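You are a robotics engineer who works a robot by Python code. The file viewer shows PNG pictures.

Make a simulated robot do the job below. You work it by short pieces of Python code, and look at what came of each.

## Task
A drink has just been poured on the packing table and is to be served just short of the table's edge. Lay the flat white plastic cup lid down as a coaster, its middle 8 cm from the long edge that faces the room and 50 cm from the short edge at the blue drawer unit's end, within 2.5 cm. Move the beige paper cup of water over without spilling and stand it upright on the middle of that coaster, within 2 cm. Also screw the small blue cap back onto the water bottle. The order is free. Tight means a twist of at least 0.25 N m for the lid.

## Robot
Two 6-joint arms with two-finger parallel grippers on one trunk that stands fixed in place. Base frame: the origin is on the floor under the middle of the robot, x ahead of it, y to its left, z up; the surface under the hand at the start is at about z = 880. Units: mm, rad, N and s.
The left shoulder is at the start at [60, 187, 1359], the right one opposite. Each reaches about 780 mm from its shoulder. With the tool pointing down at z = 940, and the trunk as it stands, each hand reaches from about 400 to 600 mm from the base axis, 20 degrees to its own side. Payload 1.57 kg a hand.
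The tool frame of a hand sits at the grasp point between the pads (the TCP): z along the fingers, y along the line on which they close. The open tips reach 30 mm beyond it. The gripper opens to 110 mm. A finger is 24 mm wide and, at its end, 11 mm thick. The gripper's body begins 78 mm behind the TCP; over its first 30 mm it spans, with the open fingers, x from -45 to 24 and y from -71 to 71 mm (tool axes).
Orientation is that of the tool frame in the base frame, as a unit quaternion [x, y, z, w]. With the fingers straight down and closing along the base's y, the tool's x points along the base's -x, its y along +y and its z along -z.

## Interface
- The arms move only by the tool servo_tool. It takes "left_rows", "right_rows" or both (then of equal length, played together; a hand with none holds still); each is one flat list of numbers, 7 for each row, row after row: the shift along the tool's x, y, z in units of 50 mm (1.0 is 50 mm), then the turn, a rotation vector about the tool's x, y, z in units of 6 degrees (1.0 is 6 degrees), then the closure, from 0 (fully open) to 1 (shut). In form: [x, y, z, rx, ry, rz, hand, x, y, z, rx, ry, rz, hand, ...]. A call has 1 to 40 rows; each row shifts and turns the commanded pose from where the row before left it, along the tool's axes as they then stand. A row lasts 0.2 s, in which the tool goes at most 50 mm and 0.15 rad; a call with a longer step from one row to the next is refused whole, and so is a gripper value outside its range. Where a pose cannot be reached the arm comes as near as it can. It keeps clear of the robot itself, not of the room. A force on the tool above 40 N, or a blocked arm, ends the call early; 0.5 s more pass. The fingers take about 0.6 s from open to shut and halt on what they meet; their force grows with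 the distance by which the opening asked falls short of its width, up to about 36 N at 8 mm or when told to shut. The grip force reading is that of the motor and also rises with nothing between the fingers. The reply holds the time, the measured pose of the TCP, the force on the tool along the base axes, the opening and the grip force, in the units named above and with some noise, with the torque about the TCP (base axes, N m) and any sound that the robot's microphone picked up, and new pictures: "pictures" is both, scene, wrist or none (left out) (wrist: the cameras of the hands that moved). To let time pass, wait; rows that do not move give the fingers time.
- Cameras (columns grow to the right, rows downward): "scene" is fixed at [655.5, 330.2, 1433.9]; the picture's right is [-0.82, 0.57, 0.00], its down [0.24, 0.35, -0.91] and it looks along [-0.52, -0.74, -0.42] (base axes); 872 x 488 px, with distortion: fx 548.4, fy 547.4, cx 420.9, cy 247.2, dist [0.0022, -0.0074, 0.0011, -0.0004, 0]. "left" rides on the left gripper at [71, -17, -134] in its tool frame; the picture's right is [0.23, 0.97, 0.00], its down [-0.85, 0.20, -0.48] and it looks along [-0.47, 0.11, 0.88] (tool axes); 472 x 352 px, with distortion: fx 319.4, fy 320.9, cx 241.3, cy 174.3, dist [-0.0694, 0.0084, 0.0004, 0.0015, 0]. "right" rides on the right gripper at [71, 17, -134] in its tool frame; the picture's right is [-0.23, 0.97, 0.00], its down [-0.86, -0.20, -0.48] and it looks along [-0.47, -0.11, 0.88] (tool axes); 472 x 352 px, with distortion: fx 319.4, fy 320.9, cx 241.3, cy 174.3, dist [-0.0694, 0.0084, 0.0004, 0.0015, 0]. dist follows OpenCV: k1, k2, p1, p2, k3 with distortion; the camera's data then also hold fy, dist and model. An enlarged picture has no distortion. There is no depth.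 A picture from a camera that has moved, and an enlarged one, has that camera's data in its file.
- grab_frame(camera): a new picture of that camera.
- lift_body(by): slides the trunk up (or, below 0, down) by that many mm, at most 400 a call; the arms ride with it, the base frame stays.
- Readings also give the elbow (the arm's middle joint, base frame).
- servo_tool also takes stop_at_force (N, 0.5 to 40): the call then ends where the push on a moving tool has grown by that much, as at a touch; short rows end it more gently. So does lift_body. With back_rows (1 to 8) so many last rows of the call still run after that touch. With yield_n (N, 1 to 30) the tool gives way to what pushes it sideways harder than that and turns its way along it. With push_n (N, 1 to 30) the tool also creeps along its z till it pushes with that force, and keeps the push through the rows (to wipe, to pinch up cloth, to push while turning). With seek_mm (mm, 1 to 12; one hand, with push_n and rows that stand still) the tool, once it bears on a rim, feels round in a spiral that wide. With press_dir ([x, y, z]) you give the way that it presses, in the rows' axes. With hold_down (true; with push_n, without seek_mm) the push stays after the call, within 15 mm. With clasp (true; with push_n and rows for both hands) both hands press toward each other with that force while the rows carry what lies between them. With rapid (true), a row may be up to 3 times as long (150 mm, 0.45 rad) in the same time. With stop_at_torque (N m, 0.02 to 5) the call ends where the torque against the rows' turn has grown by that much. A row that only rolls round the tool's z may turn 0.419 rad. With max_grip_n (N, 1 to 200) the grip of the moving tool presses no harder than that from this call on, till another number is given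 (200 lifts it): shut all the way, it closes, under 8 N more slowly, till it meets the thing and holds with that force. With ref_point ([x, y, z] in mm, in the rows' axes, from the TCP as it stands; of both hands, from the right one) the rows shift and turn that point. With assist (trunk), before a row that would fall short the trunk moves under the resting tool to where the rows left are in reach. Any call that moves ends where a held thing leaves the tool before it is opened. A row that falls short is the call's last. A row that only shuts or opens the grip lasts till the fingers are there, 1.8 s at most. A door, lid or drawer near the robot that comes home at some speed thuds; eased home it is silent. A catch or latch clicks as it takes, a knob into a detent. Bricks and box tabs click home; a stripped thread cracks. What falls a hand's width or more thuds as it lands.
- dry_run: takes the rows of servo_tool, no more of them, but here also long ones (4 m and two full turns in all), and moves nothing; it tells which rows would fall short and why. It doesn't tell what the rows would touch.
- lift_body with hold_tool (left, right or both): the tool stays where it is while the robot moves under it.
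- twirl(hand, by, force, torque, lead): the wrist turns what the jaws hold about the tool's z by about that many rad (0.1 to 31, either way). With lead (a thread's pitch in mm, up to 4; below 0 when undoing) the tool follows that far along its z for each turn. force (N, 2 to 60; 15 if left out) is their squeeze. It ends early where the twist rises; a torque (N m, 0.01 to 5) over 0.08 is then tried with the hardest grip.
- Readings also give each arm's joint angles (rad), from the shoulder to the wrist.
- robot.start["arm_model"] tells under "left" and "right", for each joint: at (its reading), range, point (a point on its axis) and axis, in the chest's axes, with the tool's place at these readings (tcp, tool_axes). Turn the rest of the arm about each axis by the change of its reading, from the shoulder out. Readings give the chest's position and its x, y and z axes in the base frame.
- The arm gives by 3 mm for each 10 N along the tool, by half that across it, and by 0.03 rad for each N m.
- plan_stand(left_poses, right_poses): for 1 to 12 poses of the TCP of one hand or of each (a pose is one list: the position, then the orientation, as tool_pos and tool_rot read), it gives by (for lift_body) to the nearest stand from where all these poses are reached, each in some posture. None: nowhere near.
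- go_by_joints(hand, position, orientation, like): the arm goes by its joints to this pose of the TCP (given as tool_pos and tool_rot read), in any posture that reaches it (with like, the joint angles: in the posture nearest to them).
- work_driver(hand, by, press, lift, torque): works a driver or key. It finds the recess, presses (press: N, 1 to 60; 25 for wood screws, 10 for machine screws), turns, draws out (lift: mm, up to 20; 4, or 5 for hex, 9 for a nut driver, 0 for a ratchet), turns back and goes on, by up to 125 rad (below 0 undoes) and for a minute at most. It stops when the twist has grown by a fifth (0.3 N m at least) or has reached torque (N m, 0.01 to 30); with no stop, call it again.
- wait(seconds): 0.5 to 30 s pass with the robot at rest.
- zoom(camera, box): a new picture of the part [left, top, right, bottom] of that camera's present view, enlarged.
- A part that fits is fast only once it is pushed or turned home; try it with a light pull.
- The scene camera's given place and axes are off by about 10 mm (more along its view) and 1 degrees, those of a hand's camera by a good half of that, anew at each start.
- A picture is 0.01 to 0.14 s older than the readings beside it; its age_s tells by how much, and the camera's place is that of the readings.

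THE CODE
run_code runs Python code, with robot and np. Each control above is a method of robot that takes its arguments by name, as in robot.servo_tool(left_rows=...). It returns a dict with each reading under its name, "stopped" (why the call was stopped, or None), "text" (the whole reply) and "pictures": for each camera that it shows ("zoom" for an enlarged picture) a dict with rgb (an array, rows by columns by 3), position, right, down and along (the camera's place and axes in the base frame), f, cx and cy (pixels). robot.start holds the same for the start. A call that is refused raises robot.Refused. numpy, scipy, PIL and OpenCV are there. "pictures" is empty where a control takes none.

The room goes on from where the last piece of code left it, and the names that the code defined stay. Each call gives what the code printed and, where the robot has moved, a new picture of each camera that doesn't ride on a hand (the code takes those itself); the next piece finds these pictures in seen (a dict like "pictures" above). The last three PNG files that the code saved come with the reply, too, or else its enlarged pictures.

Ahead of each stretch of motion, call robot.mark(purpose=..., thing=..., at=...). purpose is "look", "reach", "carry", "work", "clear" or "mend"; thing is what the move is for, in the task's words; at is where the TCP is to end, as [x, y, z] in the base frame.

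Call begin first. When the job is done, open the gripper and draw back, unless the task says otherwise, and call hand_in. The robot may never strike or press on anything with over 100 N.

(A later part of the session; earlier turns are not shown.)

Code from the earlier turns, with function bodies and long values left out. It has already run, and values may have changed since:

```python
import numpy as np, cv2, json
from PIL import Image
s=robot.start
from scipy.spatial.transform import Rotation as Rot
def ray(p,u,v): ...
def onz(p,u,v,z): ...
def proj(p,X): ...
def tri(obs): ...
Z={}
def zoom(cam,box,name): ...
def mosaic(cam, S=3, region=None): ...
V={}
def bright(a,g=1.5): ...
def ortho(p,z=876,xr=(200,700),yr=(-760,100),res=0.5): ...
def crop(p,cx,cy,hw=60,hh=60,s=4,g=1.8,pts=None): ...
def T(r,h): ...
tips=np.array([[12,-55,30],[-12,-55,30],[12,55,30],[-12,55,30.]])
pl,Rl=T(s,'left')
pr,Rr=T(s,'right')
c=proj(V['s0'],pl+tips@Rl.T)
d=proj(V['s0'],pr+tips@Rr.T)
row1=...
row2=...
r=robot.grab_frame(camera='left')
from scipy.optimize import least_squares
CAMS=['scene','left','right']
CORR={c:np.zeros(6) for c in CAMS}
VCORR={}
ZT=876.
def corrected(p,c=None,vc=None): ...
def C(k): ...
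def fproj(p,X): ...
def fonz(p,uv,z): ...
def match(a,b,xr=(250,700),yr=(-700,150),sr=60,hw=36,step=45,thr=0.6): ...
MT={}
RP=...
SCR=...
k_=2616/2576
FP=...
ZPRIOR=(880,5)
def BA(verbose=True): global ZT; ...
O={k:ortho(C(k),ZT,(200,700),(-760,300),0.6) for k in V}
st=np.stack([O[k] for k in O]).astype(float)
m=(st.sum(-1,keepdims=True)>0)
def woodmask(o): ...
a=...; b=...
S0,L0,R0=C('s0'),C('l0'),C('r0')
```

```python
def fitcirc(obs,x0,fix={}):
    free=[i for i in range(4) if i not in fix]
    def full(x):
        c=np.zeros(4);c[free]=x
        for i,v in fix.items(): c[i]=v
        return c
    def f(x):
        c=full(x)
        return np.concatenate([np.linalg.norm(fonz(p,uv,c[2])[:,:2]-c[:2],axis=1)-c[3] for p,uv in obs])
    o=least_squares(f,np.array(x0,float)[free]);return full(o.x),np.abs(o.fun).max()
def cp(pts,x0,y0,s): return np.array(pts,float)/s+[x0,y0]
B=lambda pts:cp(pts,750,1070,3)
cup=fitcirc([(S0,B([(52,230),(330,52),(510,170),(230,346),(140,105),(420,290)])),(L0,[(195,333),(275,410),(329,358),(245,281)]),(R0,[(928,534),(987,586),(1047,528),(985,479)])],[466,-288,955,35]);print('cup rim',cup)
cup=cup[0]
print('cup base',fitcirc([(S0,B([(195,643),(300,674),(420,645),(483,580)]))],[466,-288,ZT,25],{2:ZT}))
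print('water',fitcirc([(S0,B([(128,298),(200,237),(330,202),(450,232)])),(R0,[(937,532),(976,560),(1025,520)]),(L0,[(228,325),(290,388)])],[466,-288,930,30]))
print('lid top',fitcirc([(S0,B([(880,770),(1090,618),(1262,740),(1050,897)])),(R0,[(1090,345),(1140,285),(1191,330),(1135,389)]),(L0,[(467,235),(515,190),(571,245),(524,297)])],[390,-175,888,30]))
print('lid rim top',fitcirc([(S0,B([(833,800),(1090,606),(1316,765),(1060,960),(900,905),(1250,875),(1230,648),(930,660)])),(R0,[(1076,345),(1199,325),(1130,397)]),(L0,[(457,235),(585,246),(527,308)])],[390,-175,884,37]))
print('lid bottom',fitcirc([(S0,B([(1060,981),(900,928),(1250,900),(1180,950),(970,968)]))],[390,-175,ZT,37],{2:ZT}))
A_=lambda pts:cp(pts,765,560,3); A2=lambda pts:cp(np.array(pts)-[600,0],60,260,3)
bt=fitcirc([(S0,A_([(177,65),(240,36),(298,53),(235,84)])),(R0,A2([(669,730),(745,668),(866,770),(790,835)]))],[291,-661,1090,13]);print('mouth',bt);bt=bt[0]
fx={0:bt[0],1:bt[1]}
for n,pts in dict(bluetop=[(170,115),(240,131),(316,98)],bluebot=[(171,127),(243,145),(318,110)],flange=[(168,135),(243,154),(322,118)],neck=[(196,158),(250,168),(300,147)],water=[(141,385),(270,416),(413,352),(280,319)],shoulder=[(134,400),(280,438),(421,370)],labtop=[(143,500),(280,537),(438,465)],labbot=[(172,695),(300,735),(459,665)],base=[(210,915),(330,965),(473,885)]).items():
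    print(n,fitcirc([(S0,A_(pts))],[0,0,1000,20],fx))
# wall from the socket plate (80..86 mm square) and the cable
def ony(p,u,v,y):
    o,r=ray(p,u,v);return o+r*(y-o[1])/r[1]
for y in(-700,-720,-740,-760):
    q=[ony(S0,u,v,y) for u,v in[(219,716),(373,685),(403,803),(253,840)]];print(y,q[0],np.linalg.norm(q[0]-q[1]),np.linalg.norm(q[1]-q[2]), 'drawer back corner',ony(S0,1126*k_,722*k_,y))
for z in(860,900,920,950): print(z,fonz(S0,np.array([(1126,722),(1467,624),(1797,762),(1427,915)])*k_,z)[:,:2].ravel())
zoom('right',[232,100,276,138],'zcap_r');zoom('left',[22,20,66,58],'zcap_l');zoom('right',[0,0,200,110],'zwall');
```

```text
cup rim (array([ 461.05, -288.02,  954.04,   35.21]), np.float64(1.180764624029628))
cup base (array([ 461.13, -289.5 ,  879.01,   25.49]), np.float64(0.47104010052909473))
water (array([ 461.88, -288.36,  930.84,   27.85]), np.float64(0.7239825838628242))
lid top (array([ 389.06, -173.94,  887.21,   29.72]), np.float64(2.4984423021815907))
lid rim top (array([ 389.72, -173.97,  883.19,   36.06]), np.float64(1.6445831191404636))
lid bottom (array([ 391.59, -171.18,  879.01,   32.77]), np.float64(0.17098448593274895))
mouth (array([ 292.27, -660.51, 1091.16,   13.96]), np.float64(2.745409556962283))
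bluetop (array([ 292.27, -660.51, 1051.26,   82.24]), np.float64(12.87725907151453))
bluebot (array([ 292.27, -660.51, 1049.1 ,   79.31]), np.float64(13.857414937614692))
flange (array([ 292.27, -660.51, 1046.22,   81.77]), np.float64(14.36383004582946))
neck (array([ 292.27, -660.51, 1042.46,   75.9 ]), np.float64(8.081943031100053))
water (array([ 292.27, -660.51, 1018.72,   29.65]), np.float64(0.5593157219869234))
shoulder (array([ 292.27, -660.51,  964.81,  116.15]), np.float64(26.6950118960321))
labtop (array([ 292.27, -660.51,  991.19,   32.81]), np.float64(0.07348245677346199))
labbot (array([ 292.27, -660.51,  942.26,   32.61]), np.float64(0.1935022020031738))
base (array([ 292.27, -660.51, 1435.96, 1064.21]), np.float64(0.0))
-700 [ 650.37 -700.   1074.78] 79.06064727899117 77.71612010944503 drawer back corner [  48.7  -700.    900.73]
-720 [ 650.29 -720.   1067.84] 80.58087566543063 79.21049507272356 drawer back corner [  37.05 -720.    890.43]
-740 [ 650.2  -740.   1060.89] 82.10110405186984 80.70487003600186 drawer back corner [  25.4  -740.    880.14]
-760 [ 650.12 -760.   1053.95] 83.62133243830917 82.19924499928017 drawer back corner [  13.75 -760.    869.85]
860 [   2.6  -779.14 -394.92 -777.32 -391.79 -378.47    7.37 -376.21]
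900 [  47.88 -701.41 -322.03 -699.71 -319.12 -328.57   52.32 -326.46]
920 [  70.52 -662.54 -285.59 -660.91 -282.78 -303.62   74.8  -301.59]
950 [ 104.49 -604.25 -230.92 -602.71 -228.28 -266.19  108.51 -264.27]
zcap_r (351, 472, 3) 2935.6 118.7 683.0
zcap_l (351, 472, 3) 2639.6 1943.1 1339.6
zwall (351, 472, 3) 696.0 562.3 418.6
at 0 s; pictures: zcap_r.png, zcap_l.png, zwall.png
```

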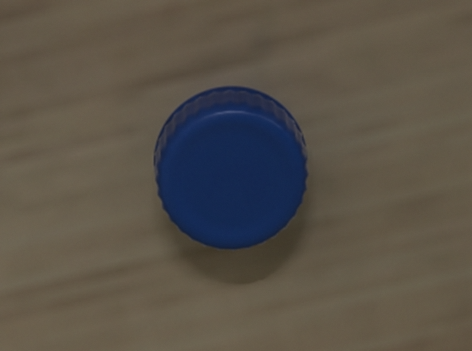

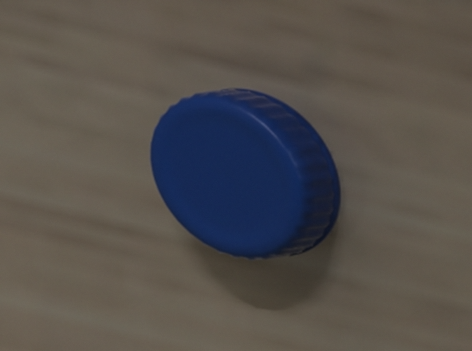

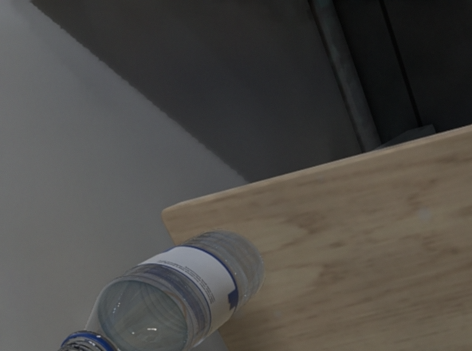

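```python
def CZ(name,cam,vk=None):
    p=dict(Z[name]);p['cam']=cam;return corrected(p,None,VCORR.get(vk))
zr=CZ('zcap_r','right','r0');zl=CZ('zcap_l','left','l0')
print('cap top',fitcirc([(zr,[(156,180),(231,250),(306,180),(178,228),(284,228)]),(zl,[(151,155),(180,222),(235,256),(170,107)]),(S0,B([(456,77),(535,46),(600,72)]))],[390,-370,891,15]))
print('cap bot',fitcirc([(zr,[(230,86),(175,109),(285,108),(154,155)]),(zl,[(340,195),(312,124),(325,237)]),(S0,B([(510,207),(580,188),(612,150)]))],[390,-370,880,15]))
for n,pts in dict(bluetop=[(170,115),(240,131),(316,98)],bluebot=[(171,127),(243,145),(318,110)],flange=[(168,135),(243,154),(322,118)],neck=[(196,158),(250,168),(300,147)]).items():
    print(n,fitcirc([(S0,A_(pts))],[0,0,1076,15],fx))
def plane(p,a,b):
    o,r1=ray(p,*a);_,r2=ray(p,*b);n=np.cross(r1,r2);return n/np.linalg.norm(n),o
n,o=plane(R0,(75,27),(355,257))
for uv in[(1118,737),(1070,815),(1022,900)]:
    o2,r2=ray(S0,uv[0]*k_,uv[1]*k_);print('shadow on wall',o2+r2*((o-o2)@n)/(r2@n))
AM=s['arm_model']
def FK(h,q,chest,allp=False):
    m=AM[h];R=np.eye(3);t=np.zeros(3);pts=[]
    for i in range(7):
        pt=np.array(m['point'][i]);pts.append(R@pt+t+chest)
        ax=np.array(m['axis'][i])
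        if i==2: continue
        Ri=Rot.from_rotvec(ax/np.linalg.norm(ax)*(q[i]-m['at'][i])).as_matrix()
        t=t+R@(pt-Ri@pt);R=R@Ri
    p=R@np.array(m['tcp'])+t+chest;Rt=R@np.array(m['tool_axes']).T
    return (p,Rt,np.array(pts)) if allp else (p,Rt)
IDX=[0,1,3,4,5,6]
def IK(h,p,R,chest,q0):
    rg=np.array(AM[h]['range'])[IDX]
    def f(x):
        q=np.zeros(7);q[IDX]=x;pp,RR=FK(h,q,chest)
        return np.r_[pp-p,200*Rot.from_matrix(RR@R.T).as_rotvec()]
    o=least_squares(f,np.clip(np.array(q0)[IDX],rg[:,0]+1e-4,rg[:,1]-1e-4),bounds=(rg[:,0],rg[:,1]))
    q=np.zeros(7);q[IDX]=o.x;return q,round(float(np.linalg.norm(o.fun)),1)
RD=np.diag([-1.,1,-1])
def ORI(yaw,tilt=0): return Rot.from_euler('z',yaw,degrees=True).as_matrix()@Rot.from_euler('y',-tilt,degrees=True).as_matrix()@RD
print(ORI(-90,30)[:,2])
ql,qr=s['left_joint angles'],s['right_joint angles']
W=np.array([305,-255.])
for dz in(0,-60,-110):
    ch=np.array(s['chest position'])+[0,0,dz];print('dz',dz)
    for n,h,p,R in[('bottle','right',[292,-657,1100],ORI(-75,15)),('work','right',[*W,1100],ORI(-45,15)),('work up','right',[*W,1140],ORI(-45,15)),('cap','right',[391,-372,911],ORI(0)),('capon','right',[*W,1108],ORI(0)),('capover','right',[*W,1150],ORI(0)),('back','right',[295,-645,1108],ORI(-90)),
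                   ('hold50','left',[*W,965],ORI(-61,50)),('hold60','left',[*W,965],ORI(-61,60)),('lid','left',[390,-174,911],ORI(-48)),('lid2','left',[319,-199,911],ORI(-48)),('cup','left',[461,-288,930],ORI(-50,50)),('cup2','left',[319,-199,939],ORI(-56,50))]:
        print('  ',n,*IK(h,np.array(p,float),R,ch,ql if h=='left' else qr))
```

```text
cap top (array([ 390.31, -370.15,  891.16,   15.04]), np.float64(0.5250567085116273))
cap bot (array([ 390.47, -370.34,  878.86,   15.58]), np.float64(0.40189978899258527))
bluetop (array([ 292.27, -660.51, 1080.13,   15.74]), np.float64(0.09342647772093926))
bluebot (array([ 292.27, -660.51, 1076.97,   15.96]), np.float64(0.1344304703338981))
flange (array([ 292.27, -660.51, 1075.16,   16.68]), np.float64(0.01520465315587316))
neck (array([ 292.27, -660.51, 1069.94,   11.22]), np.float64(0.1783260452790305))
shadow on wall [  20.05 -764.12  855.94]
shadow on wall [  76.5  -754.78  801.86]
shadow on wall [ 128.5  -753.68  737.09]
[ 0.   -0.5  -0.87]
dz 0
   bottle [ 1.09  1.    0.    1.34 -0.11  0.55  0.31] 0.0
   work [ 0.11  0.55  0.    2.57  0.88 -0.21 -0.2 ] 10.3
   work up [ 0.11  0.36  0.    2.57 -1.26  0.17  1.91] 10.7
   cap [ 0.51  1.35  0.    1.55  0.    0.24 -0.51] 0.0
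   capon [ 0.27  0.52  0.    2.42  0.    0.2  -0.27] 0.0
   capover [ 0.27  0.36  0.    2.41  0.    0.37 -0.27] 0.0
   back [ 1.1   1.18  0.    0.88 -0.    1.09  0.47] 0.0
   hold50 [-1.07  1.41  0.    1.74  0.   -0.88 -0.  ] 0.0
   hold60 [-1.07  1.46  0.    1.7   0.   -0.96 -0.  ] 22.1
   lid [-0.83  1.66  0.    0.65 -0.    0.83 -0.01] 0.0
   lid2 [-0.98  1.54  0.    0.95 -0.    0.65  0.14] 0.0
   cup [-0.87  1.72  0.    0.89 -0.01 -0.33  0.01] 0.0
   cup2 [-0.98  1.47  0.    1.8   0.   -0.96  0.  ] 8.7
dz -60
   bottle [ 1.09  0.87  0.    1.34 -0.09  0.68  0.29] 0.0
   work [ 0.11  0.27  0.    2.57 -0.86  0.21  1.51] 9.0
   work up [ 0.12  0.08  0.    2.57 -0.51  0.34  1.14] 2.4
   cap [ 0.51  1.15  0.    1.7   0.    0.29 -0.51] 0.0
   capon [ 0.27  0.3   0.    2.4   0.    0.45 -0.27] 0.0
   capover [ 0.27  0.16  0.    2.35  0.    0.63 -0.27] 0.0
   back [ 1.1   1.07  0.    0.85 -0.    1.22  0.47] 0.0
   hold50 [-1.07  1.2   0.    1.91  0.   -0.84 -0.  ] 0.0
   hold60 [-1.07  1.25  0.    1.89  0.   -0.96 -0.  ] 19.4
   lid [-0.83  1.43  0.    0.93 -0.    0.79 -0.01] 0.0
   lid2 [-0.98  1.34  0.    1.15 -0.    0.65  0.14] 0.0
   cup [-0.87  1.48  0.    1.17 -0.01 -0.38  0.  ] 0.0
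   cup2 [-0.98  1.26  0.    2.    0.   -0.96  0.  ] 6.4
dz -110
   bottle [ 1.09  0.79  0.    1.29 -0.08  0.81  0.27] 0.0
   work [ 0.11  0.04  0.    2.57 -0.46  0.37  1.09] 0.0
   work up [ 0.12 -0.09  0.    2.49 -0.31  0.56  0.92] 0.0
   cap [ 0.51  1.    0.    1.78  0.    0.37 -0.51] 0.0
   capon [ 0.27  0.14  0.    2.34  0.    0.67 -0.27] 0.0
   capover [ 0.27  0.03  0.    2.26  0.    0.85 -0.27] 0.0
   back [ 1.1   1.03  0.    0.75 -0.    1.37  0.47] 0.0
   hold50 [-1.07  1.03  0.    2.02  0.   -0.78 -0.  ] 0.0
   hold60 [-1.07  1.09  0.    2.03  0.   -0.96 -0.  ] 13.6
   lid [-0.83  1.27  0.    1.05 -0.    0.82 -0.01] 0.0
   lid2 [-0.98  1.19  0.    1.25 -0.    0.7   0.14] 0.0
   cup [-0.87  1.31  0.    1.32 -0.01 -0.37  0.  ] 0.0
   cup2 [-0.98  1.1   0.    2.14  0.   -0.96  0.  ] 0.8
at 0 s; pictures: none, as the robot has not moved
```

```python
from scipy.ndimage import uniform_filter1d
ST=dict(s)
CMD={'left':np.r_[pl,0,0,110.],'right':np.r_[pr,0,0,110.]}   # x y z yaw tilt gap
def upd(r,hs=('left','right')):
    ST.update({k:v for k,v in r.items() if k!='pictures'})
    print('t',r.get('t'),'stopped',r['stopped'],'chest',r.get('chest position'),{k:v for k,v in r.items() if 'sound' in k or 'heard' in k})
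    for h in hs:
        if h+'_tool_pos' in r:
            p,R=T(r,h);print(h,p,'z',np.round(R[:,2],3).tolist(),'yaw %.1f'%(np.degrees(np.arctan2(-R[0,1],R[1,1]))),'F',r[h+'_contact_force'],'M',r[h+'_ft_torque'],'gap',r[h+'_finger_gap'],'grip',r[h+'_grip_force'],'q',r[h+'_joint angles'])
def traj(start,wps,v=170,w=38,sm=0.6):
    P=[np.array(start,float)];ts=[0]
    for i,x in enumerate(wps):
        x=np.array(x,float);vi=v[i] if np.ndim(v) else v
        d=max(np.linalg.norm(x[:3]-P[-1][:3])/vi,np.linalg.norm(x[3:5]-P[-1][3:5])/w,abs(x[5]-P[-1][5])/150,0.02)
        P.append(x);ts.append(ts[-1]+d)
    P=np.array(P);n=int(np.ceil((ts[-1]+sm)/0.2-1e-6));ts=np.array(ts)*(n*0.2-sm)/ts[-1]+sm/2
    tt=np.arange(0,n*20+1)*0.01
    X=np.stack([np.interp(tt,ts,P[:,k]) for k in range(6)],1)
    X=uniform_filter1d(X,int(sm*100)|1,axis=0,mode='nearest')[::20];X[-1]=P[-1];X[0]=P[0]
    return X
def torows(h,X,cur=None):
    # cur: pose from which the rows start; its difference to X[0] is blended out on the way
    p,R=cur if cur is not None else (X[0,:3],ORI(*X[0,3:5]))
    dp=p-X[0,:3];dr=Rot.from_matrix(R@ORI(*X[0,3:5]).T).as_rotvec();rows=[];n=len(X)-1
    for i,x in enumerate(X[1:]):
        k=1-(i+1)/n;p2=x[:3]+k*dp;R2=Rot.from_rotvec(k*dr).as_matrix()@ORI(*x[3:5])
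        rows+=list(R.T@(p2-p)/50)+list(np.degrees(Rot.from_matrix(R.T@R2).as_rotvec())/6)+[float(np.clip(1-x[5]/110,0,1))]
        p,R=p2,R2
    return [float(a) for a in rows]
def go(h,wps,v=170,w=38,sm=0.6,dry=False,meas=False,**kw):
    X=traj(CMD[h],wps,v,w,sm);rows=torows(h,X,T(ST,h) if meas else None)
    d=robot.dry_run(**{h+'_rows':rows})
    if dry: print(len(X)-1,'rows;',d['text']);return X
    r=robot.servo_tool(**{h+'_rows':rows},**kw);CMD[h]=X[-1].copy();upd(r,(h,))
    if r['stopped']: CMD[h][:3]=r[h+'_tool_pos'];print(r['text'])
    return r
W=np.array([305,-280.]);BOT=bt[:2].copy();CAP=np.array([390.4,-370.2])
ch=np.array(s['chest position'])
for n,h,p,R in[('bottle','right',[292,-657,1098],ORI(-68,8)),('bottle up','right',[290,-650,1160],ORI(-68,8)),('work','right',[*W,1098],ORI(-25,8)),('work up','right',[*W,1140],ORI(-25,8)),('cap','right',[391,-372,911],ORI(90)),('capon','right',[*W,1120],ORI(90))]+[('hold%d'%t,'left',np.r_[W,965]-8*ORI(-62,t)[:,2],ORI(-62,t)) for t in(50,54,58,62)]:
    print(n,*IK(h,np.array(p,float),R,ch,ql if h=='left' else qr))
Rg=ORI(-68,8);G=np.r_[BOT,1078]-20*Rg[:,2];PRE=G-55*Rg[:,2];print(G,PRE)
X=go('right',[[*PRE+[0,0,25],-68,8,60],[*PRE,-68,8,60]],dry=True,meas=True);print(X)
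```

```text
bottle [ 1.11  1.09  0.    1.12 -0.02  0.79  0.09] 0.0
bottle up [ 1.1   0.94  0.    1.17 -0.01  0.89  0.09] 0.0
work [ 0.35  0.54  0.    2.52  0.17 -0.07 -0.09] 0.0
work up [ 0.35  0.36  0.    2.52 -0.09  0.12  0.18] 0.0
cap [ 0.51  1.35  0.    1.55  0.    0.24 -2.08] 0.0
capon [ 0.36  0.49  0.    2.39  0.    0.27 -1.93] 0.0
hold50 [-1.09  1.4   0.    1.68  0.01 -0.81 -0.  ] 0.0
hold54 [-1.09  1.44  0.    1.69  0.01 -0.93 -0.  ] 0.0
hold58 [-1.09  1.46  0.    1.67  0.01 -0.96 -0.  ] 8.9
hold62 [-1.09  1.48  0.    1.64  0.01 -0.96 -0.  ] 21.4
[ 291.23 -657.92 1097.81] [ 288.36 -650.83 1152.27]
14 rows; every row is in reach
[[ 274.2  -366.7  1323.8     0.      0.    110.  ]
 [ 274.44 -371.49 1321.33   -1.15    0.13  109.16]
 [ 275.13 -385.42 1314.15   -4.48    0.53  106.71]
 [ 276.28 -408.47 1302.26  -10.      1.18  102.65]
 [ 277.67 -436.32 1287.9   -16.66    1.96   97.75]
 [ 279.06 -464.17 1273.53  -23.33    2.74   92.85]
 [ 280.44 -492.01 1259.17  -29.99    3.53   87.95]
 [ 281.83 -519.86 1244.81  -36.66    4.31   83.05]
 [ 283.22 -547.71 1230.45  -43.32    5.1    78.15]
 [ 284.61 -575.56 1216.09  -49.99    5.88   73.25]
 [ 286.   -603.41 1201.73  -56.65    6.66   68.35]
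 [ 287.23 -628.17 1185.48  -62.58    7.36   63.99]
 [ 288.02 -643.95 1169.15  -66.35    7.81   61.21]
 [ 288.35 -650.59 1157.53  -67.94    7.99   60.04]
 [ 288.36 -650.83 1152.27  -68.      8.     60.  ]]
at 0 s; pictures: scene
```

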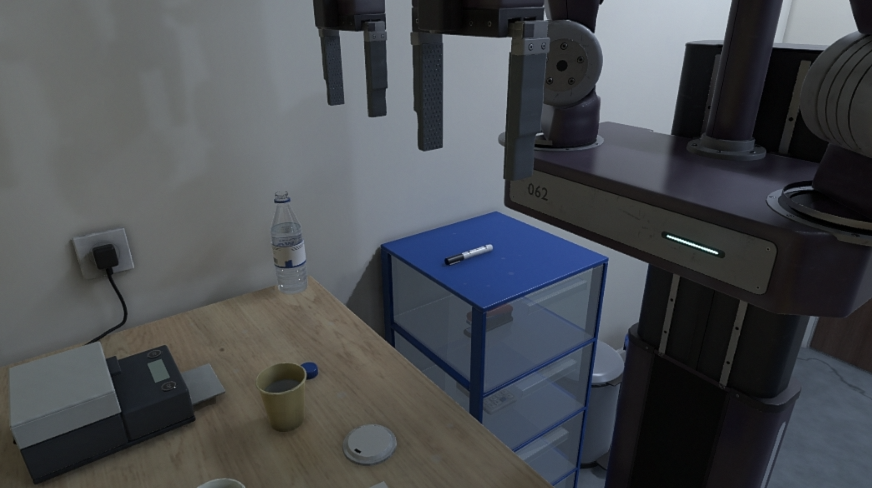

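```python
YG=-80;Rg=ORI(YG,8);G=np.r_[BOT,1078]-20*Rg[:,2];PRE=G-50*Rg[:,2]
robot.mark(purpose='reach',thing='water bottle',at=G.tolist())
r=go('right',[[*PRE+[0,0,25],YG,8,60],[*PRE,YG,8,60]],meas=True)
print(PRE)
V['r1']=mosaic('right',2)
def circ(p,c,n=48):
    a=np.linspace(0,2*np.pi,n,endpoint=False);return fproj(p,np.stack([c[0]+c[3]*np.cos(a),c[1]+c[3]*np.sin(a),np.full(n,c[2])],1))
def show(p,name,circs=(),g=1.5,s=1):
    a=bright(p['rgb'],g)
    if s!=1: a=cv2.warpAffine(a,np.array([[s,0,0],[0,s,0.]]),(a.shape[1]*s,a.shape[0]*s),flags=cv2.INTER_CUBIC)
    for c in circs:
        for u,v in circ(p,c)*s:
            if abs(u)<1e4 and abs(v)<1e4: cv2.circle(a,(int(round(u)),int(round(v))),1,(255,0,0),-1)
    Image.fromarray(a).save(name+'.png')
def zat(cam,X,half,name):
    b=robot.grab_frame(camera=cam)['pictures'][cam];b['cam']=cam
    u,v=proj(corrected(b),X)[0];H,Wd=b['rgb'].shape[:2];hh=half*H/Wd
    u=np.clip(u,half,Wd-half);v=np.clip(v,hh,H-hh)
    p=robot.zoom(camera=cam,box=[int(u-half),int(v-hh),int(u+half),int(v+hh)])['pictures']['zoom'];p['cam']=cam;Z[name]=p
    return corrected(p)
cs=[[*BOT,1091.2,12.8],[*BOT,1075.5,16.7]]
show(C('r1'),'a',cs)
show(zat('right',[*BOT,1085],50,'m1'),'b',cs,s=2)
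show(zat('scene',[*BOT,1130],180,'m1s'),'c',cs)
```

```text
t 4.2 stopped None chest [1.3, -3.2, 1357.8] {}
right [ 289.5 -650.9 1148.2] z [0.023, -0.137, -0.99] yaw -79.8 F [0.9, 0.5, 0.0] M [-0.02, -0.01, 0.05] gap 61.1 grip 0.0 q [1.089, 0.953, 0.0, 1.183, -0.056, 0.873, 0.337]
[ 290.58 -650.91 1147.32]
at 4 s; pictures: scene, a.png, b.png, c.png
```

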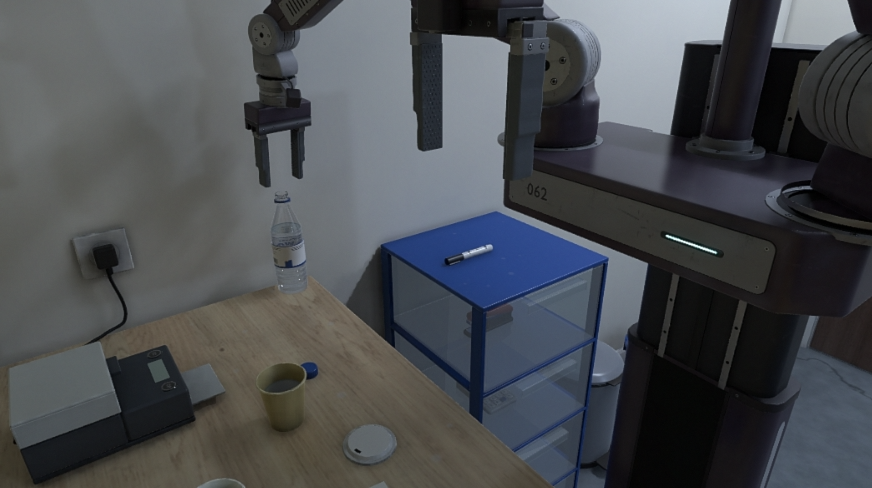

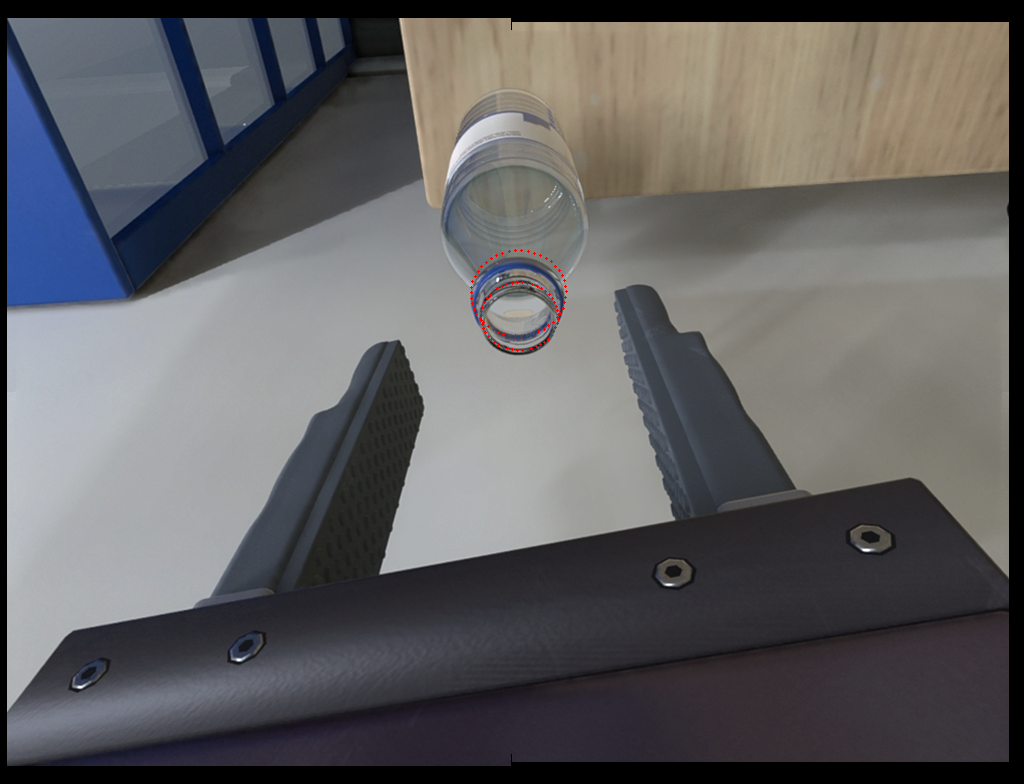

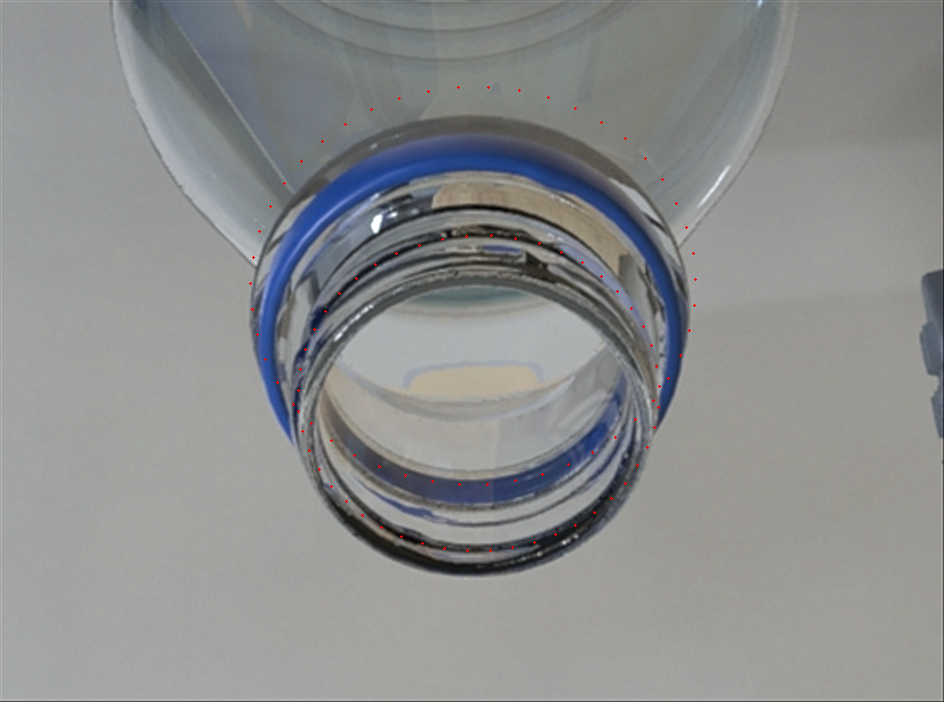

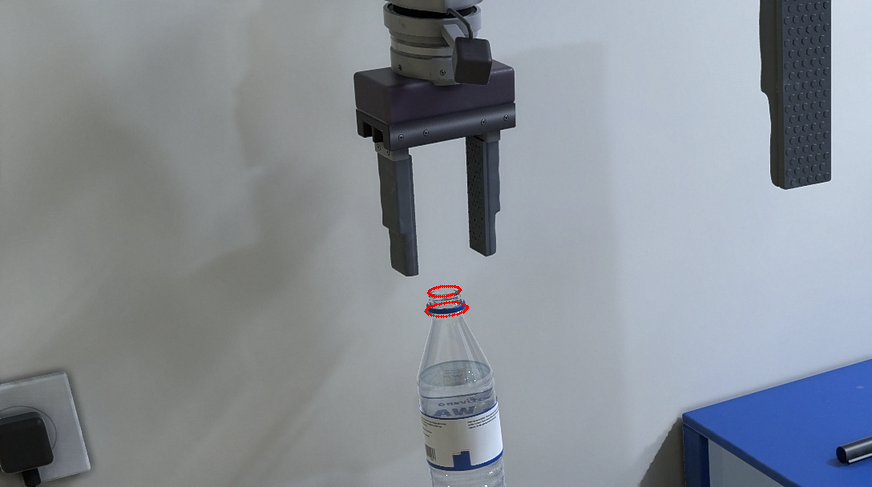

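```python
for b in('r0','s0'):
    MT['r1',b]=match('r1',b,xr=(245,650),yr=(-697,-560),sr=25,step=30);print(len(MT['r1',b]))
BA();S0,L0,R0=C('s0'),C('l0'),C('r0')
m1=CZ('m1','right','r1')
bt=fitcirc([(m1,np.array([(298,420),(478,266),(654,425),(476,576),(350,530),(600,532)])/2),(S0,A_([(177,65),(240,37),(298,53),(235,77)])),(R0,A2([(669,730),(745,668),(866,770),(790,835)]))],[291,-661,1090,13]);print('mouth',bt);bt=bt[0]
print('flange',fitcirc([(m1,np.array([(251,310),(475,114),(690,310),(310,178),(630,175)])/2)],[291,-661,1075,16],{0:bt[0],1:bt[1]}))
print(VCORR)
print('drawer corner',tri([(S0,1126*k_,722*k_),(C('r1'),131,298)]))
```

```text
26
63
scene [ 6.24  1.3  -7.46  9.16 -2.45 17.16] +- [0.69 0.73 1.07 0.36 0.83 0.47]
left [-1.03 -0.37 -2.87 13.86  3.46 -4.59] +- [0.37 0.52 0.77 1.27 1.03 1.03]
right [ 3.54 -3.24 -6.25  3.26 -6.67  7.26] +- [0.32 0.48 0.69 0.88 0.92 0.98]
ZT 879.297187041687 0.9059828206318293 tips [11.74 55.68 30.01] scr [ 23.04 -86.4   46.22  25.36]
{'prior': (40, 0.58), 's0r0': (278, 0.18), 's0l0': (88, 0.24), 'l0r0': (152, 0.23), 'r1r0': (52, 0.19), 'r1s0': (126, 0.22), 'tips': (24, 0.62), 'scr': (16, 0.38), 'free': (16, 0.19)}
mouth (array([ 292.01, -661.06, 1091.84,   13.09]), np.float64(1.2326367598211423))
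flange (array([ 292.01, -661.06, 1077.33,   16.4 ]), np.float64(0.1818105114944295))
{'l0': array([-0.01, -0.  , -0.01,  0.  ,  0.  , -0.  ]), 'r0': array([-0.07,  0.15, -0.15, -0.  , -0.  ,  0.  ]), 'r1': array([ 0.09, -0.17,  0.13,  0.  , -0.  , -0.  ])}
drawer corner (array([  22.24, -747.51,  876.05]), [1.559298631253358, 1.5592986312532724])
at 4 s; pictures: none, as the robot has not moved
```

```python
BOT=np.array([292.0,-661.3]);G=np.r_[BOT,1078.5]-20*Rg[:,2]
X=traj(CMD['right'],[[*G,YG,8,46]],v=110,sm=0.4);rows=torows('right',X,T(ST,'right'))+[0,0,0,0,0,0,1]
r=robot.servo_tool(right_rows=rows,max_grip_n=20);CMD['right']=np.r_[G,YG,8,0];upd(r,['right']);print(G)
cs=[[*BOT,1092,12.6],[*BOT,1077.3,16.4]]
show(zat('right',[*BOT,1085],80,'m2'),'b',cs,s=2)
show(zat('scene',[*BOT,1010],140,'m2s'),'c',cs)
```

```text
t 6.8 stopped None chest [1.1, -3.4, 1357.8] {}
right [ 291.6 -658.7 1098.2] z [0.021, -0.135, -0.991] yaw -80.3 F [-0.2, 1.1, 0.9] M [-0.01, 0.04, 0.01] gap 26.2 grip 18.0 q [1.093, 1.087, 0.0, 1.119, -0.059, 0.803, 0.349]
[ 291.52 -658.56 1098.31]
at 7 s; pictures: scene, b.png, c.png
```

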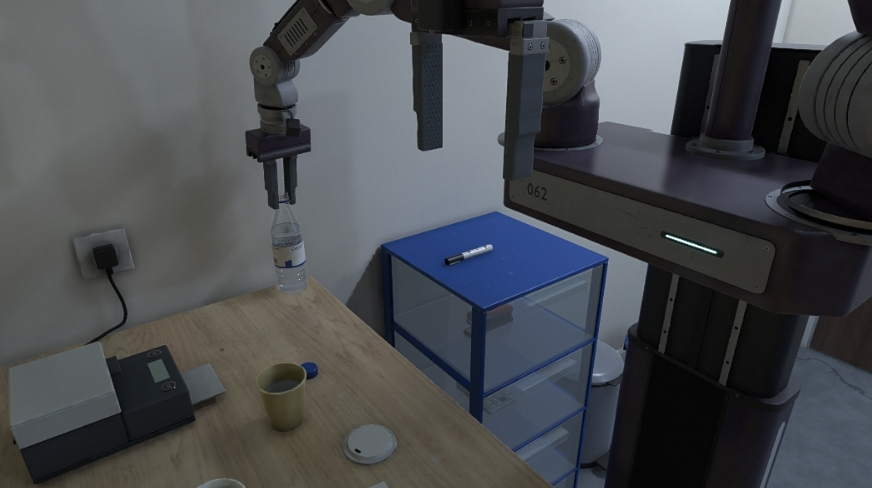

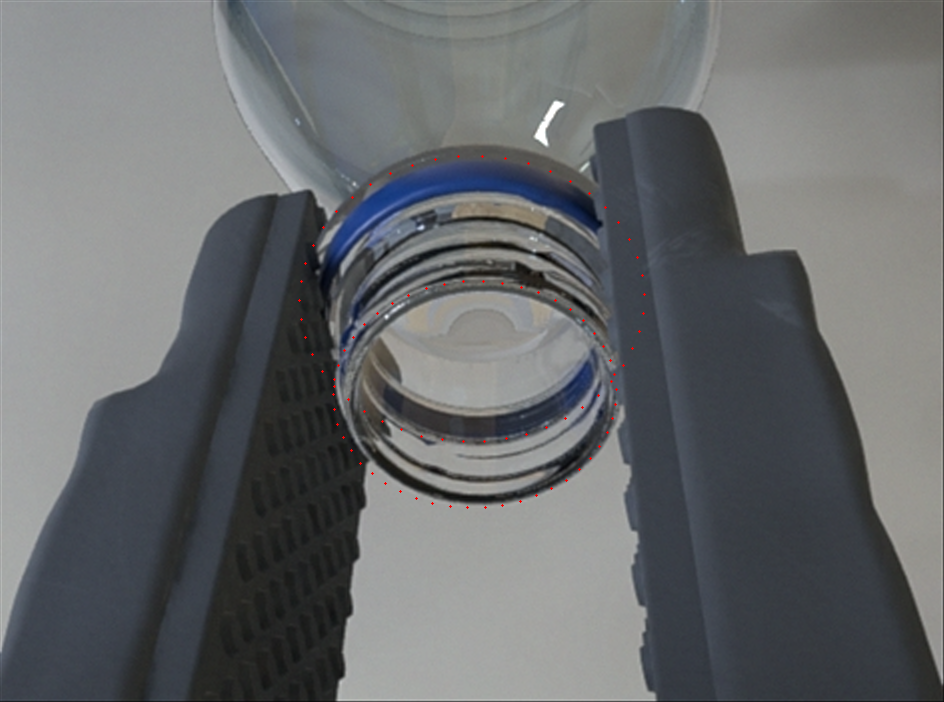

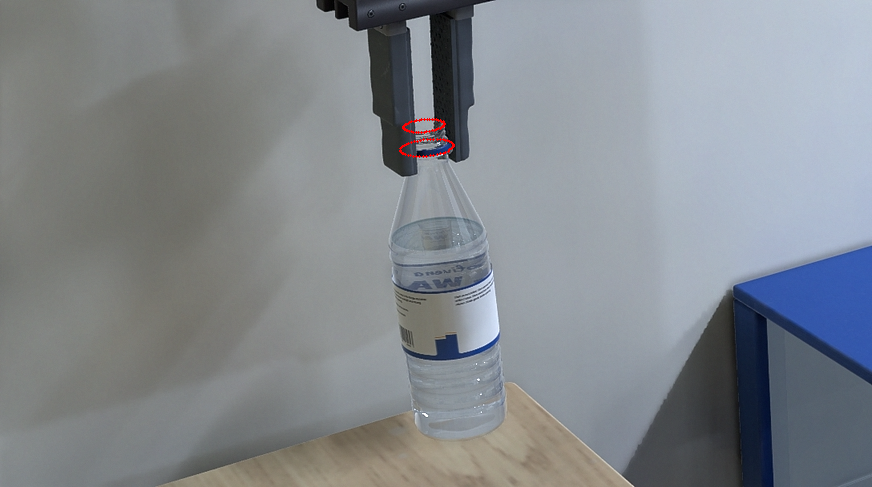

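```python
G2=np.r_[W,1078.5]-20*Rg[:,2]
wps=[[*G+[0,2,28],YG,8,0],[*G2+[0,0,28],YG,8,0],[*G2+[0,0,7],YG,8,0],[*G2+[0,0,0.3],YG,8,0]]
X=go('right',wps,v=[60,150,60,18],dry=True)
q=ST['right_joint angles']
for x in X[::2]:
    q,e=IK('right',x[:3],ORI(*x[3:5]),ch,q);print(x[:3],q,e)
```

```text
22 rows; every row is in reach
[ 291.52 -658.56 1098.31] [ 1.1   1.1   0.    1.1  -0.06  0.81  0.34] 0.0
[ 291.52 -658.   1106.18] [ 1.09  1.08  0.    1.11 -0.06  0.82  0.34] 0.0
[ 291.96 -643.96 1122.46] [ 1.08  1.    0.    1.21 -0.06  0.8   0.36] 0.0
[ 293.64 -594.61 1126.31] [ 1.02  0.85  0.    1.51 -0.08  0.65  0.44] 0.0
[ 295.65 -535.9  1126.31] [ 0.94  0.73  0.    1.78 -0.13  0.51  0.56] 0.0
[ 297.66 -477.2  1126.31] [ 0.84  0.63  0.    2.01 -0.19  0.39  0.74] 0.0
[ 299.68 -418.49 1126.31] [ 0.7   0.55  0.    2.19 -0.3   0.3   0.98] 0.0
[ 301.69 -359.78 1126.31] [ 0.53  0.49  0.    2.34 -0.44  0.25  1.29] 0.0
[ 303.62 -303.53 1125.33] [ 0.33  0.46  0.    2.43 -0.58  0.22  1.63] 0.0
[ 304.5  -277.8  1113.28] [ 0.23  0.5   0.    2.46 -0.77  0.18  1.92] 0.0
[ 304.52 -277.26 1100.99] [ 0.23  0.55  0.    2.46 -0.99  0.15  2.15] 0.0
[ 304.52 -277.26 1098.61] [ 0.23  0.56  0.    2.45 -1.04  0.15  2.2 ] 0.0
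at 7 s; pictures: scene
```

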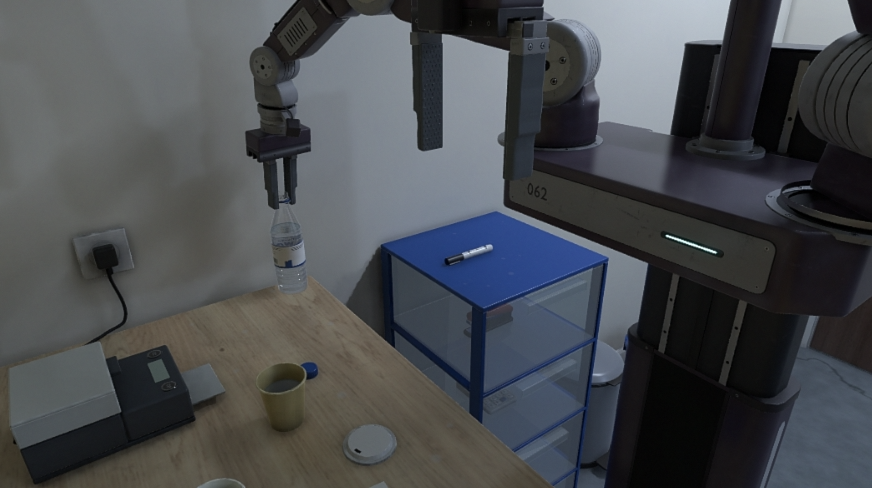

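```python
robot.mark(purpose='carry',thing='water bottle',at=G2.tolist())
r=go('right',wps[:2]+[[*G2+[0,0,6],YG,8,0]],v=[60,150,50])
cs=[[*W,1098,12.6],[*W,1083.3,16.4],[*W,942.5+6,32.7]]
show(zat('right',[*W,1090],80,'m2'),'b',cs,s=2)
show(zat('scene',[*W,1000],170,'m2s'),'c',cs)
```

```text
t 12.1 stopped None chest [1.9, -0.9, 1358.3] {}
right [ 305.7 -277.6 1103.6] z [0.024, -0.135, -0.991] yaw -80.2 F [0.8, 0.1, -4.3] M [-0.02, 0.03, 0.01] gap 26.2 grip 18.1 q [0.23, 0.529, 0.0, 2.461, -0.922, 0.159, 2.082]
at 12 s; pictures: scene, b.png, c.png
```

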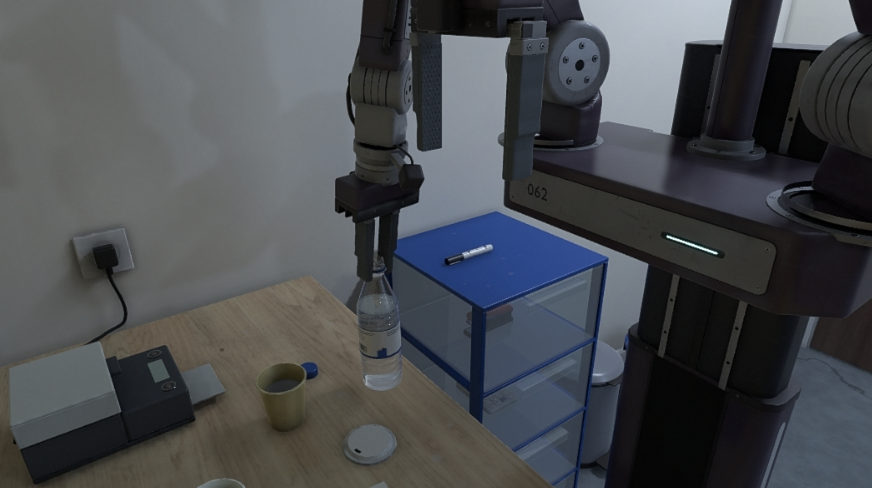

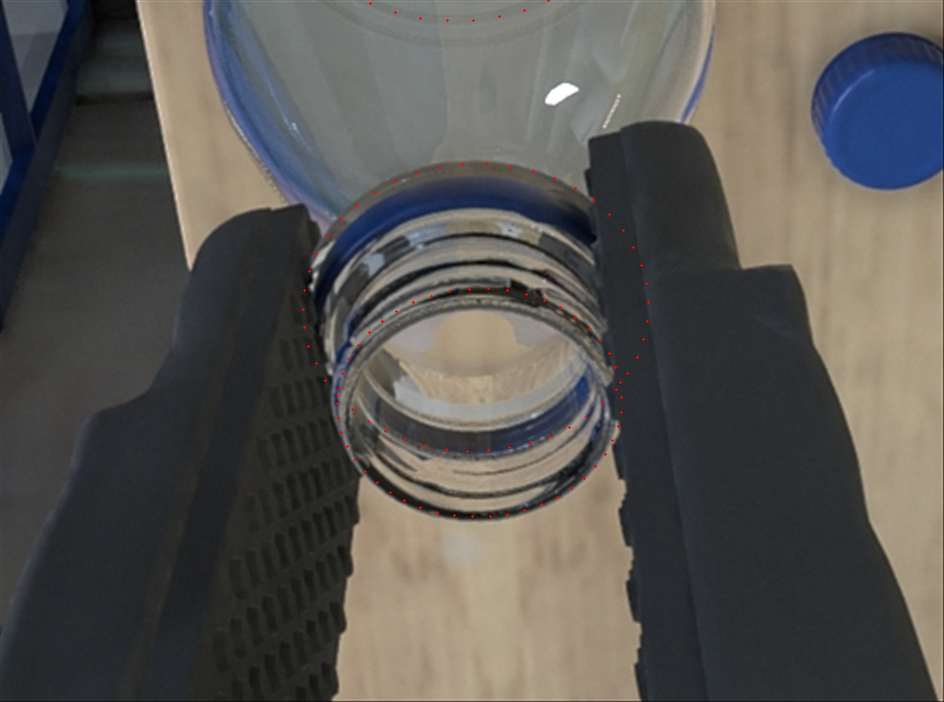

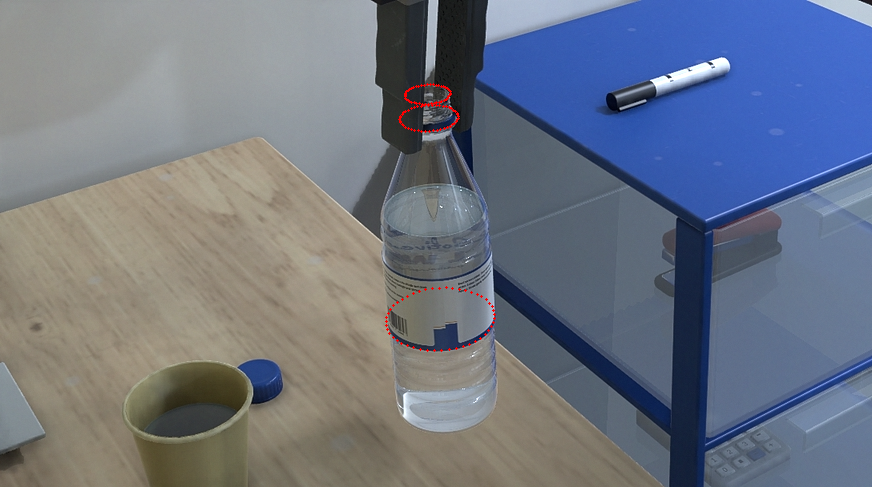

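```python
r=go('right',[[*G2+[0,0,-0.3],YG,8,0]],v=16,sm=0.2)
```

```text
t 13.2 stopped None chest [2.0, -1.0, 1358.4] {}
right [ 303.8 -276.3 1099.1] z [0.021, -0.135, -0.991] yaw -80.3 F [0.0, -0.2, -3.5] M [0.01, -0.02, 0.0] gap 26.2 grip 17.8 q [0.229, 0.55, 0.0, 2.463, -1.052, 0.147, 2.217]
at 13 s; pictures: scene
```

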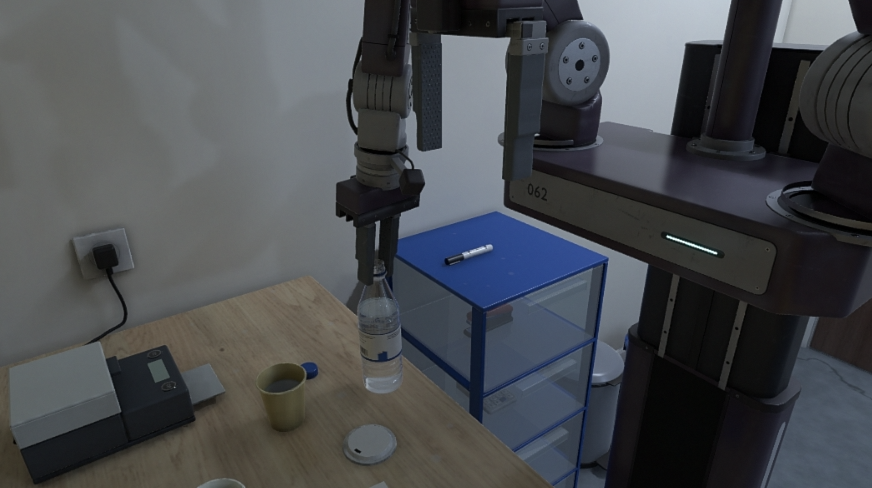

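```python
r=go('right',[[*G2+[0,0,-1.8],YG,8,0]],v=8,sm=0.2)
def boxdist(P,lo,hi): return np.linalg.norm(np.maximum(np.maximum(np.array(lo)-P,P-np.array(hi)),0),axis=1).min()
def revolve(c,prof):
    a=np.linspace(0,2*np.pi,36,endpoint=False);prof=np.array(prof,float);zs=np.arange(prof[0,0],prof[-1,0]+.1,3);rs=np.interp(zs,prof[:,0],prof[:,1])
    return np.array([[c[0]+r*np.cos(t),c[1]+r*np.sin(t),z] for z,r in zip(zs,rs) for t in a])
BP=[(880,33),(1012,33),(1068,14),(1075,17),(1093,16)];CUP=cup[:2].copy()
def clear(x,P,h='right'):
    Q=(P-x[:3])@ORI(*x[3:5]);g=x[5]/2;cy=17 if h=='right' else -17
    return np.round([min(boxdist(Q,[-12,g,-78],[12,g+16,30]),boxdist(Q,[-12,-g-16,-78],[12,-g,30])),boxdist(Q,[-45,-71,-170],[24,71,-78]),boxdist(Q,[45,cy-22,-175],[100,cy+22,-120])])
YC=115;Gc=CMD['right'][:3]
wp1=[[*Gc,YG,8,52]]
wp2=[[*Gc+[0,2,48],YG+10,6,52],[*CAP+[0,-5],1120,0,0,52],[*CAP,1040,70,0,52],[*CAP,975,YC,0,52],[*CAP,950,YC,0,52]]
c0=CMD['right'].copy();CMD['right']=np.array(wp1[0])
X=go('right',wp2,v=[110,170,170,150,100],w=41,dry=True);CMD['right']=c0
PB=revolve(W,BP);PC=revolve(CUP,[(880,26),(955,36)]);q=ST['right_joint angles']
for x in X:
    q,e=IK('right',x[:3],ORI(*x[3:5]),ch,q);print(x,clear(x,PB),clear(x,PC),q,e)
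```

```text
t 13.7 stopped None chest [0.3, 1.2, 1359.1] {}
right [ 303.4 -275.9 1099. ] z [0.023, -0.137, -0.99] yaw -80.2 F [-0.1, 0.1, 1.7] M [-0.02, 0.01, 0.0] gap 26.2 grip 18.2 q [0.229, 0.553, 0.0, 2.461, -1.068, 0.147, 2.232]
30 rows; every row is in reach
[ 304.52 -277.26 1096.51  -80.      8.     52.  ] [  9.  80. 126.] [137. 226. 279.] [ 0.23  0.57  0.    2.45 -1.09  0.14  2.25] 0.0
[ 304.52 -277.11 1100.15  -79.24    7.85   52.  ] [  9.  83. 129.] [140. 230. 282.] [ 0.23  0.55  0.    2.46 -1.    0.15  2.14] 0.0
[ 304.52 -276.67 1110.75  -77.03    7.41   52.  ] [  9.  94. 139.] [149. 241. 294.] [ 0.24  0.51  0.    2.46 -0.77  0.16  1.86] 0.0
[ 305.43 -277.08 1126.02  -73.05    6.7    52.  ] [  9. 109. 154.] [161. 256. 309.] [ 0.26  0.44  0.    2.46 -0.5   0.21  1.51] 0.0
[ 309.42 -281.21 1137.32  -67.21    5.9    52.  ] [ 15. 120. 164.] [170. 266. 321.] [ 0.29  0.4   0.    2.43 -0.32  0.25  1.2 ] 0.0
[ 316.58 -289.31 1140.77  -60.23    5.17   52.  ] [ 18. 123. 165.] [170. 269. 323.] [ 0.33  0.41  0.    2.39 -0.22  0.28  0.93] 0.0
[ 326.11 -300.38 1138.34  -52.4     4.49   52.  ] [ 20. 121. 162.] [165. 265. 320.] [ 0.37  0.44  0.    2.34 -0.14  0.3   0.68] 0.0
[ 335.77 -311.63 1135.59  -44.53    3.82   52.  ] [ 29. 119. 158.] [159. 261. 316.] [ 0.4   0.48  0.    2.27 -0.07  0.33  0.44] 0.0
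[ 345.43 -322.87 1132.83  -36.65    3.14   52.  ] [ 35. 117. 156.] [155. 258. 312.] [ 0.43  0.52  0.    2.21 -0.03  0.37  0.23] 0.0
[ 355.09 -334.12 1130.07  -28.78    2.47   52.  ] [ 44. 117. 153.] [151. 255. 308.] [ 0.46  0.56  0.    2.13 -0.    0.41  0.04] 0.0
[ 364.76 -345.36 1127.32  -20.9     1.79   52.  ] [ 52. 117. 151.] [147. 251. 305.] [ 0.48  0.6   0.    2.06  0.01  0.46 -0.12] 0.0
[ 374.42 -356.6  1124.56  -13.03    1.12   52.  ] [ 59. 117. 150.] [144. 248. 302.] [ 0.5   0.64  0.    1.98  0.01  0.51 -0.28] 0.0
[ 382.88 -366.38 1121.02   -5.15    0.53   52.  ] [ 66. 115. 149.] [141. 244. 299.] [ 0.51  0.68  0.    1.9   0.01  0.55 -0.43] 0.0
[ 388.2  -372.31 1115.44    2.74    0.15   52.  ] [ 70. 110. 148.] [136. 239. 295.] [ 0.51  0.72  0.    1.86  0.    0.56 -0.57] 0.0
[ 390.35 -374.38 1107.81   10.64    0.     52.  ] [ 69. 101. 145.] [130. 231. 290.] [ 0.52  0.75  0.    1.84  0.    0.56 -0.7 ] 0.0
[ 390.4  -373.88 1098.81   18.54    0.     52.  ] [ 66.  91. 140.] [124. 222. 284.] [ 0.51  0.77  0.    1.84  0.    0.53 -0.84] 0.0
[ 390.4  -373.31 1089.77   26.45    0.     52.  ] [ 63.  83. 135.] [118. 214. 278.] [ 0.51  0.79  0.    1.84  0.    0.51 -0.98] 0.0
[ 390.4  -372.75 1080.74   34.35    0.     52.  ] [ 60.  76. 131.] [112. 205. 271.] [ 0.51  0.82  0.    1.83  0.    0.49 -1.11] 0.0
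[ 390.4  -372.18 1071.71   42.26    0.     52.  ] [ 58.  69. 128.] [106. 197. 264.] [ 0.51  0.84  0.    1.83  0.    0.47 -1.25] 0.0
[ 390.4  -371.62 1062.67   50.16    0.     52.  ] [ 53.  61. 126.] [101. 188. 257.] [ 0.51  0.87  0.    1.83  0.    0.45 -1.39] 0.0
[ 390.4  -371.05 1053.64   58.06    0.     52.  ] [ 50.  51. 126.] [ 91. 179. 248.] [ 0.51  0.9   0.    1.82  0.    0.43 -1.52] 0.0
[ 390.4  -370.58 1044.2    65.97    0.     52.  ] [ 48.  40. 126.] [ 82. 169. 239.] [ 0.51  0.92  0.    1.81  0.    0.41 -1.66] 0.0
[ 390.4  -370.3  1033.99   73.87    0.     52.  ] [ 50.  31. 127.] [ 71. 158. 229.] [ 0.51  0.95  0.    1.8   0.    0.38 -1.8 ] 0.0
[ 390.4  -370.2  1022.99   81.78    0.     52.  ] [ 53.  27. 129.] [ 59. 146. 218.] [ 0.5   0.99  0.    1.79  0.    0.36 -1.93] 0.0
[ 390.4  -370.2  1011.57   89.68    0.     52.  ] [ 56.  31. 132.] [ 48. 135. 207.] [ 0.5   1.02  0.    1.77  0.    0.35 -2.07] 0.0
[ 390.4  -370.2  1000.15   97.59    0.     52.  ] [ 61.  39. 136.] [ 39. 123. 195.] [ 0.5   1.06  0.    1.76  0.    0.33 -2.21] 0.0
[ 390.4  -370.2   988.6   105.36    0.     52.  ] [ 66.  48. 141.] [ 32. 112. 183.] [ 0.5   1.09  0.    1.74  0.    0.31 -2.35] 0.0
[ 390.4  -370.2   975.07  111.13    0.     52.  ] [ 70.  48. 144.] [ 30.  98. 170.] [ 0.5   1.14  0.    1.71  0.    0.29 -2.45] 0.0
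[ 390.4  -370.2   962.27  114.31    0.     52.  ] [ 72.  46. 145.] [ 30.  85. 158.] [ 0.5   1.18  0.    1.69  0.    0.28 -2.5 ] 0.0
[ 390.4  -370.2   953.32  115.      0.     52.  ] [ 73.  44. 143.] [ 30.  76. 151.] [ 0.5   1.21  0.    1.67  0.    0.27 -2.51] 0.0
[ 390.4 -370.2  950.   115.     0.    52. ] [ 73.  43. 142.] [ 30.  73. 148.] [ 0.5   1.22  0.    1.66  0.    0.26 -2.51] 0.0
at 14 s; pictures: scene
```

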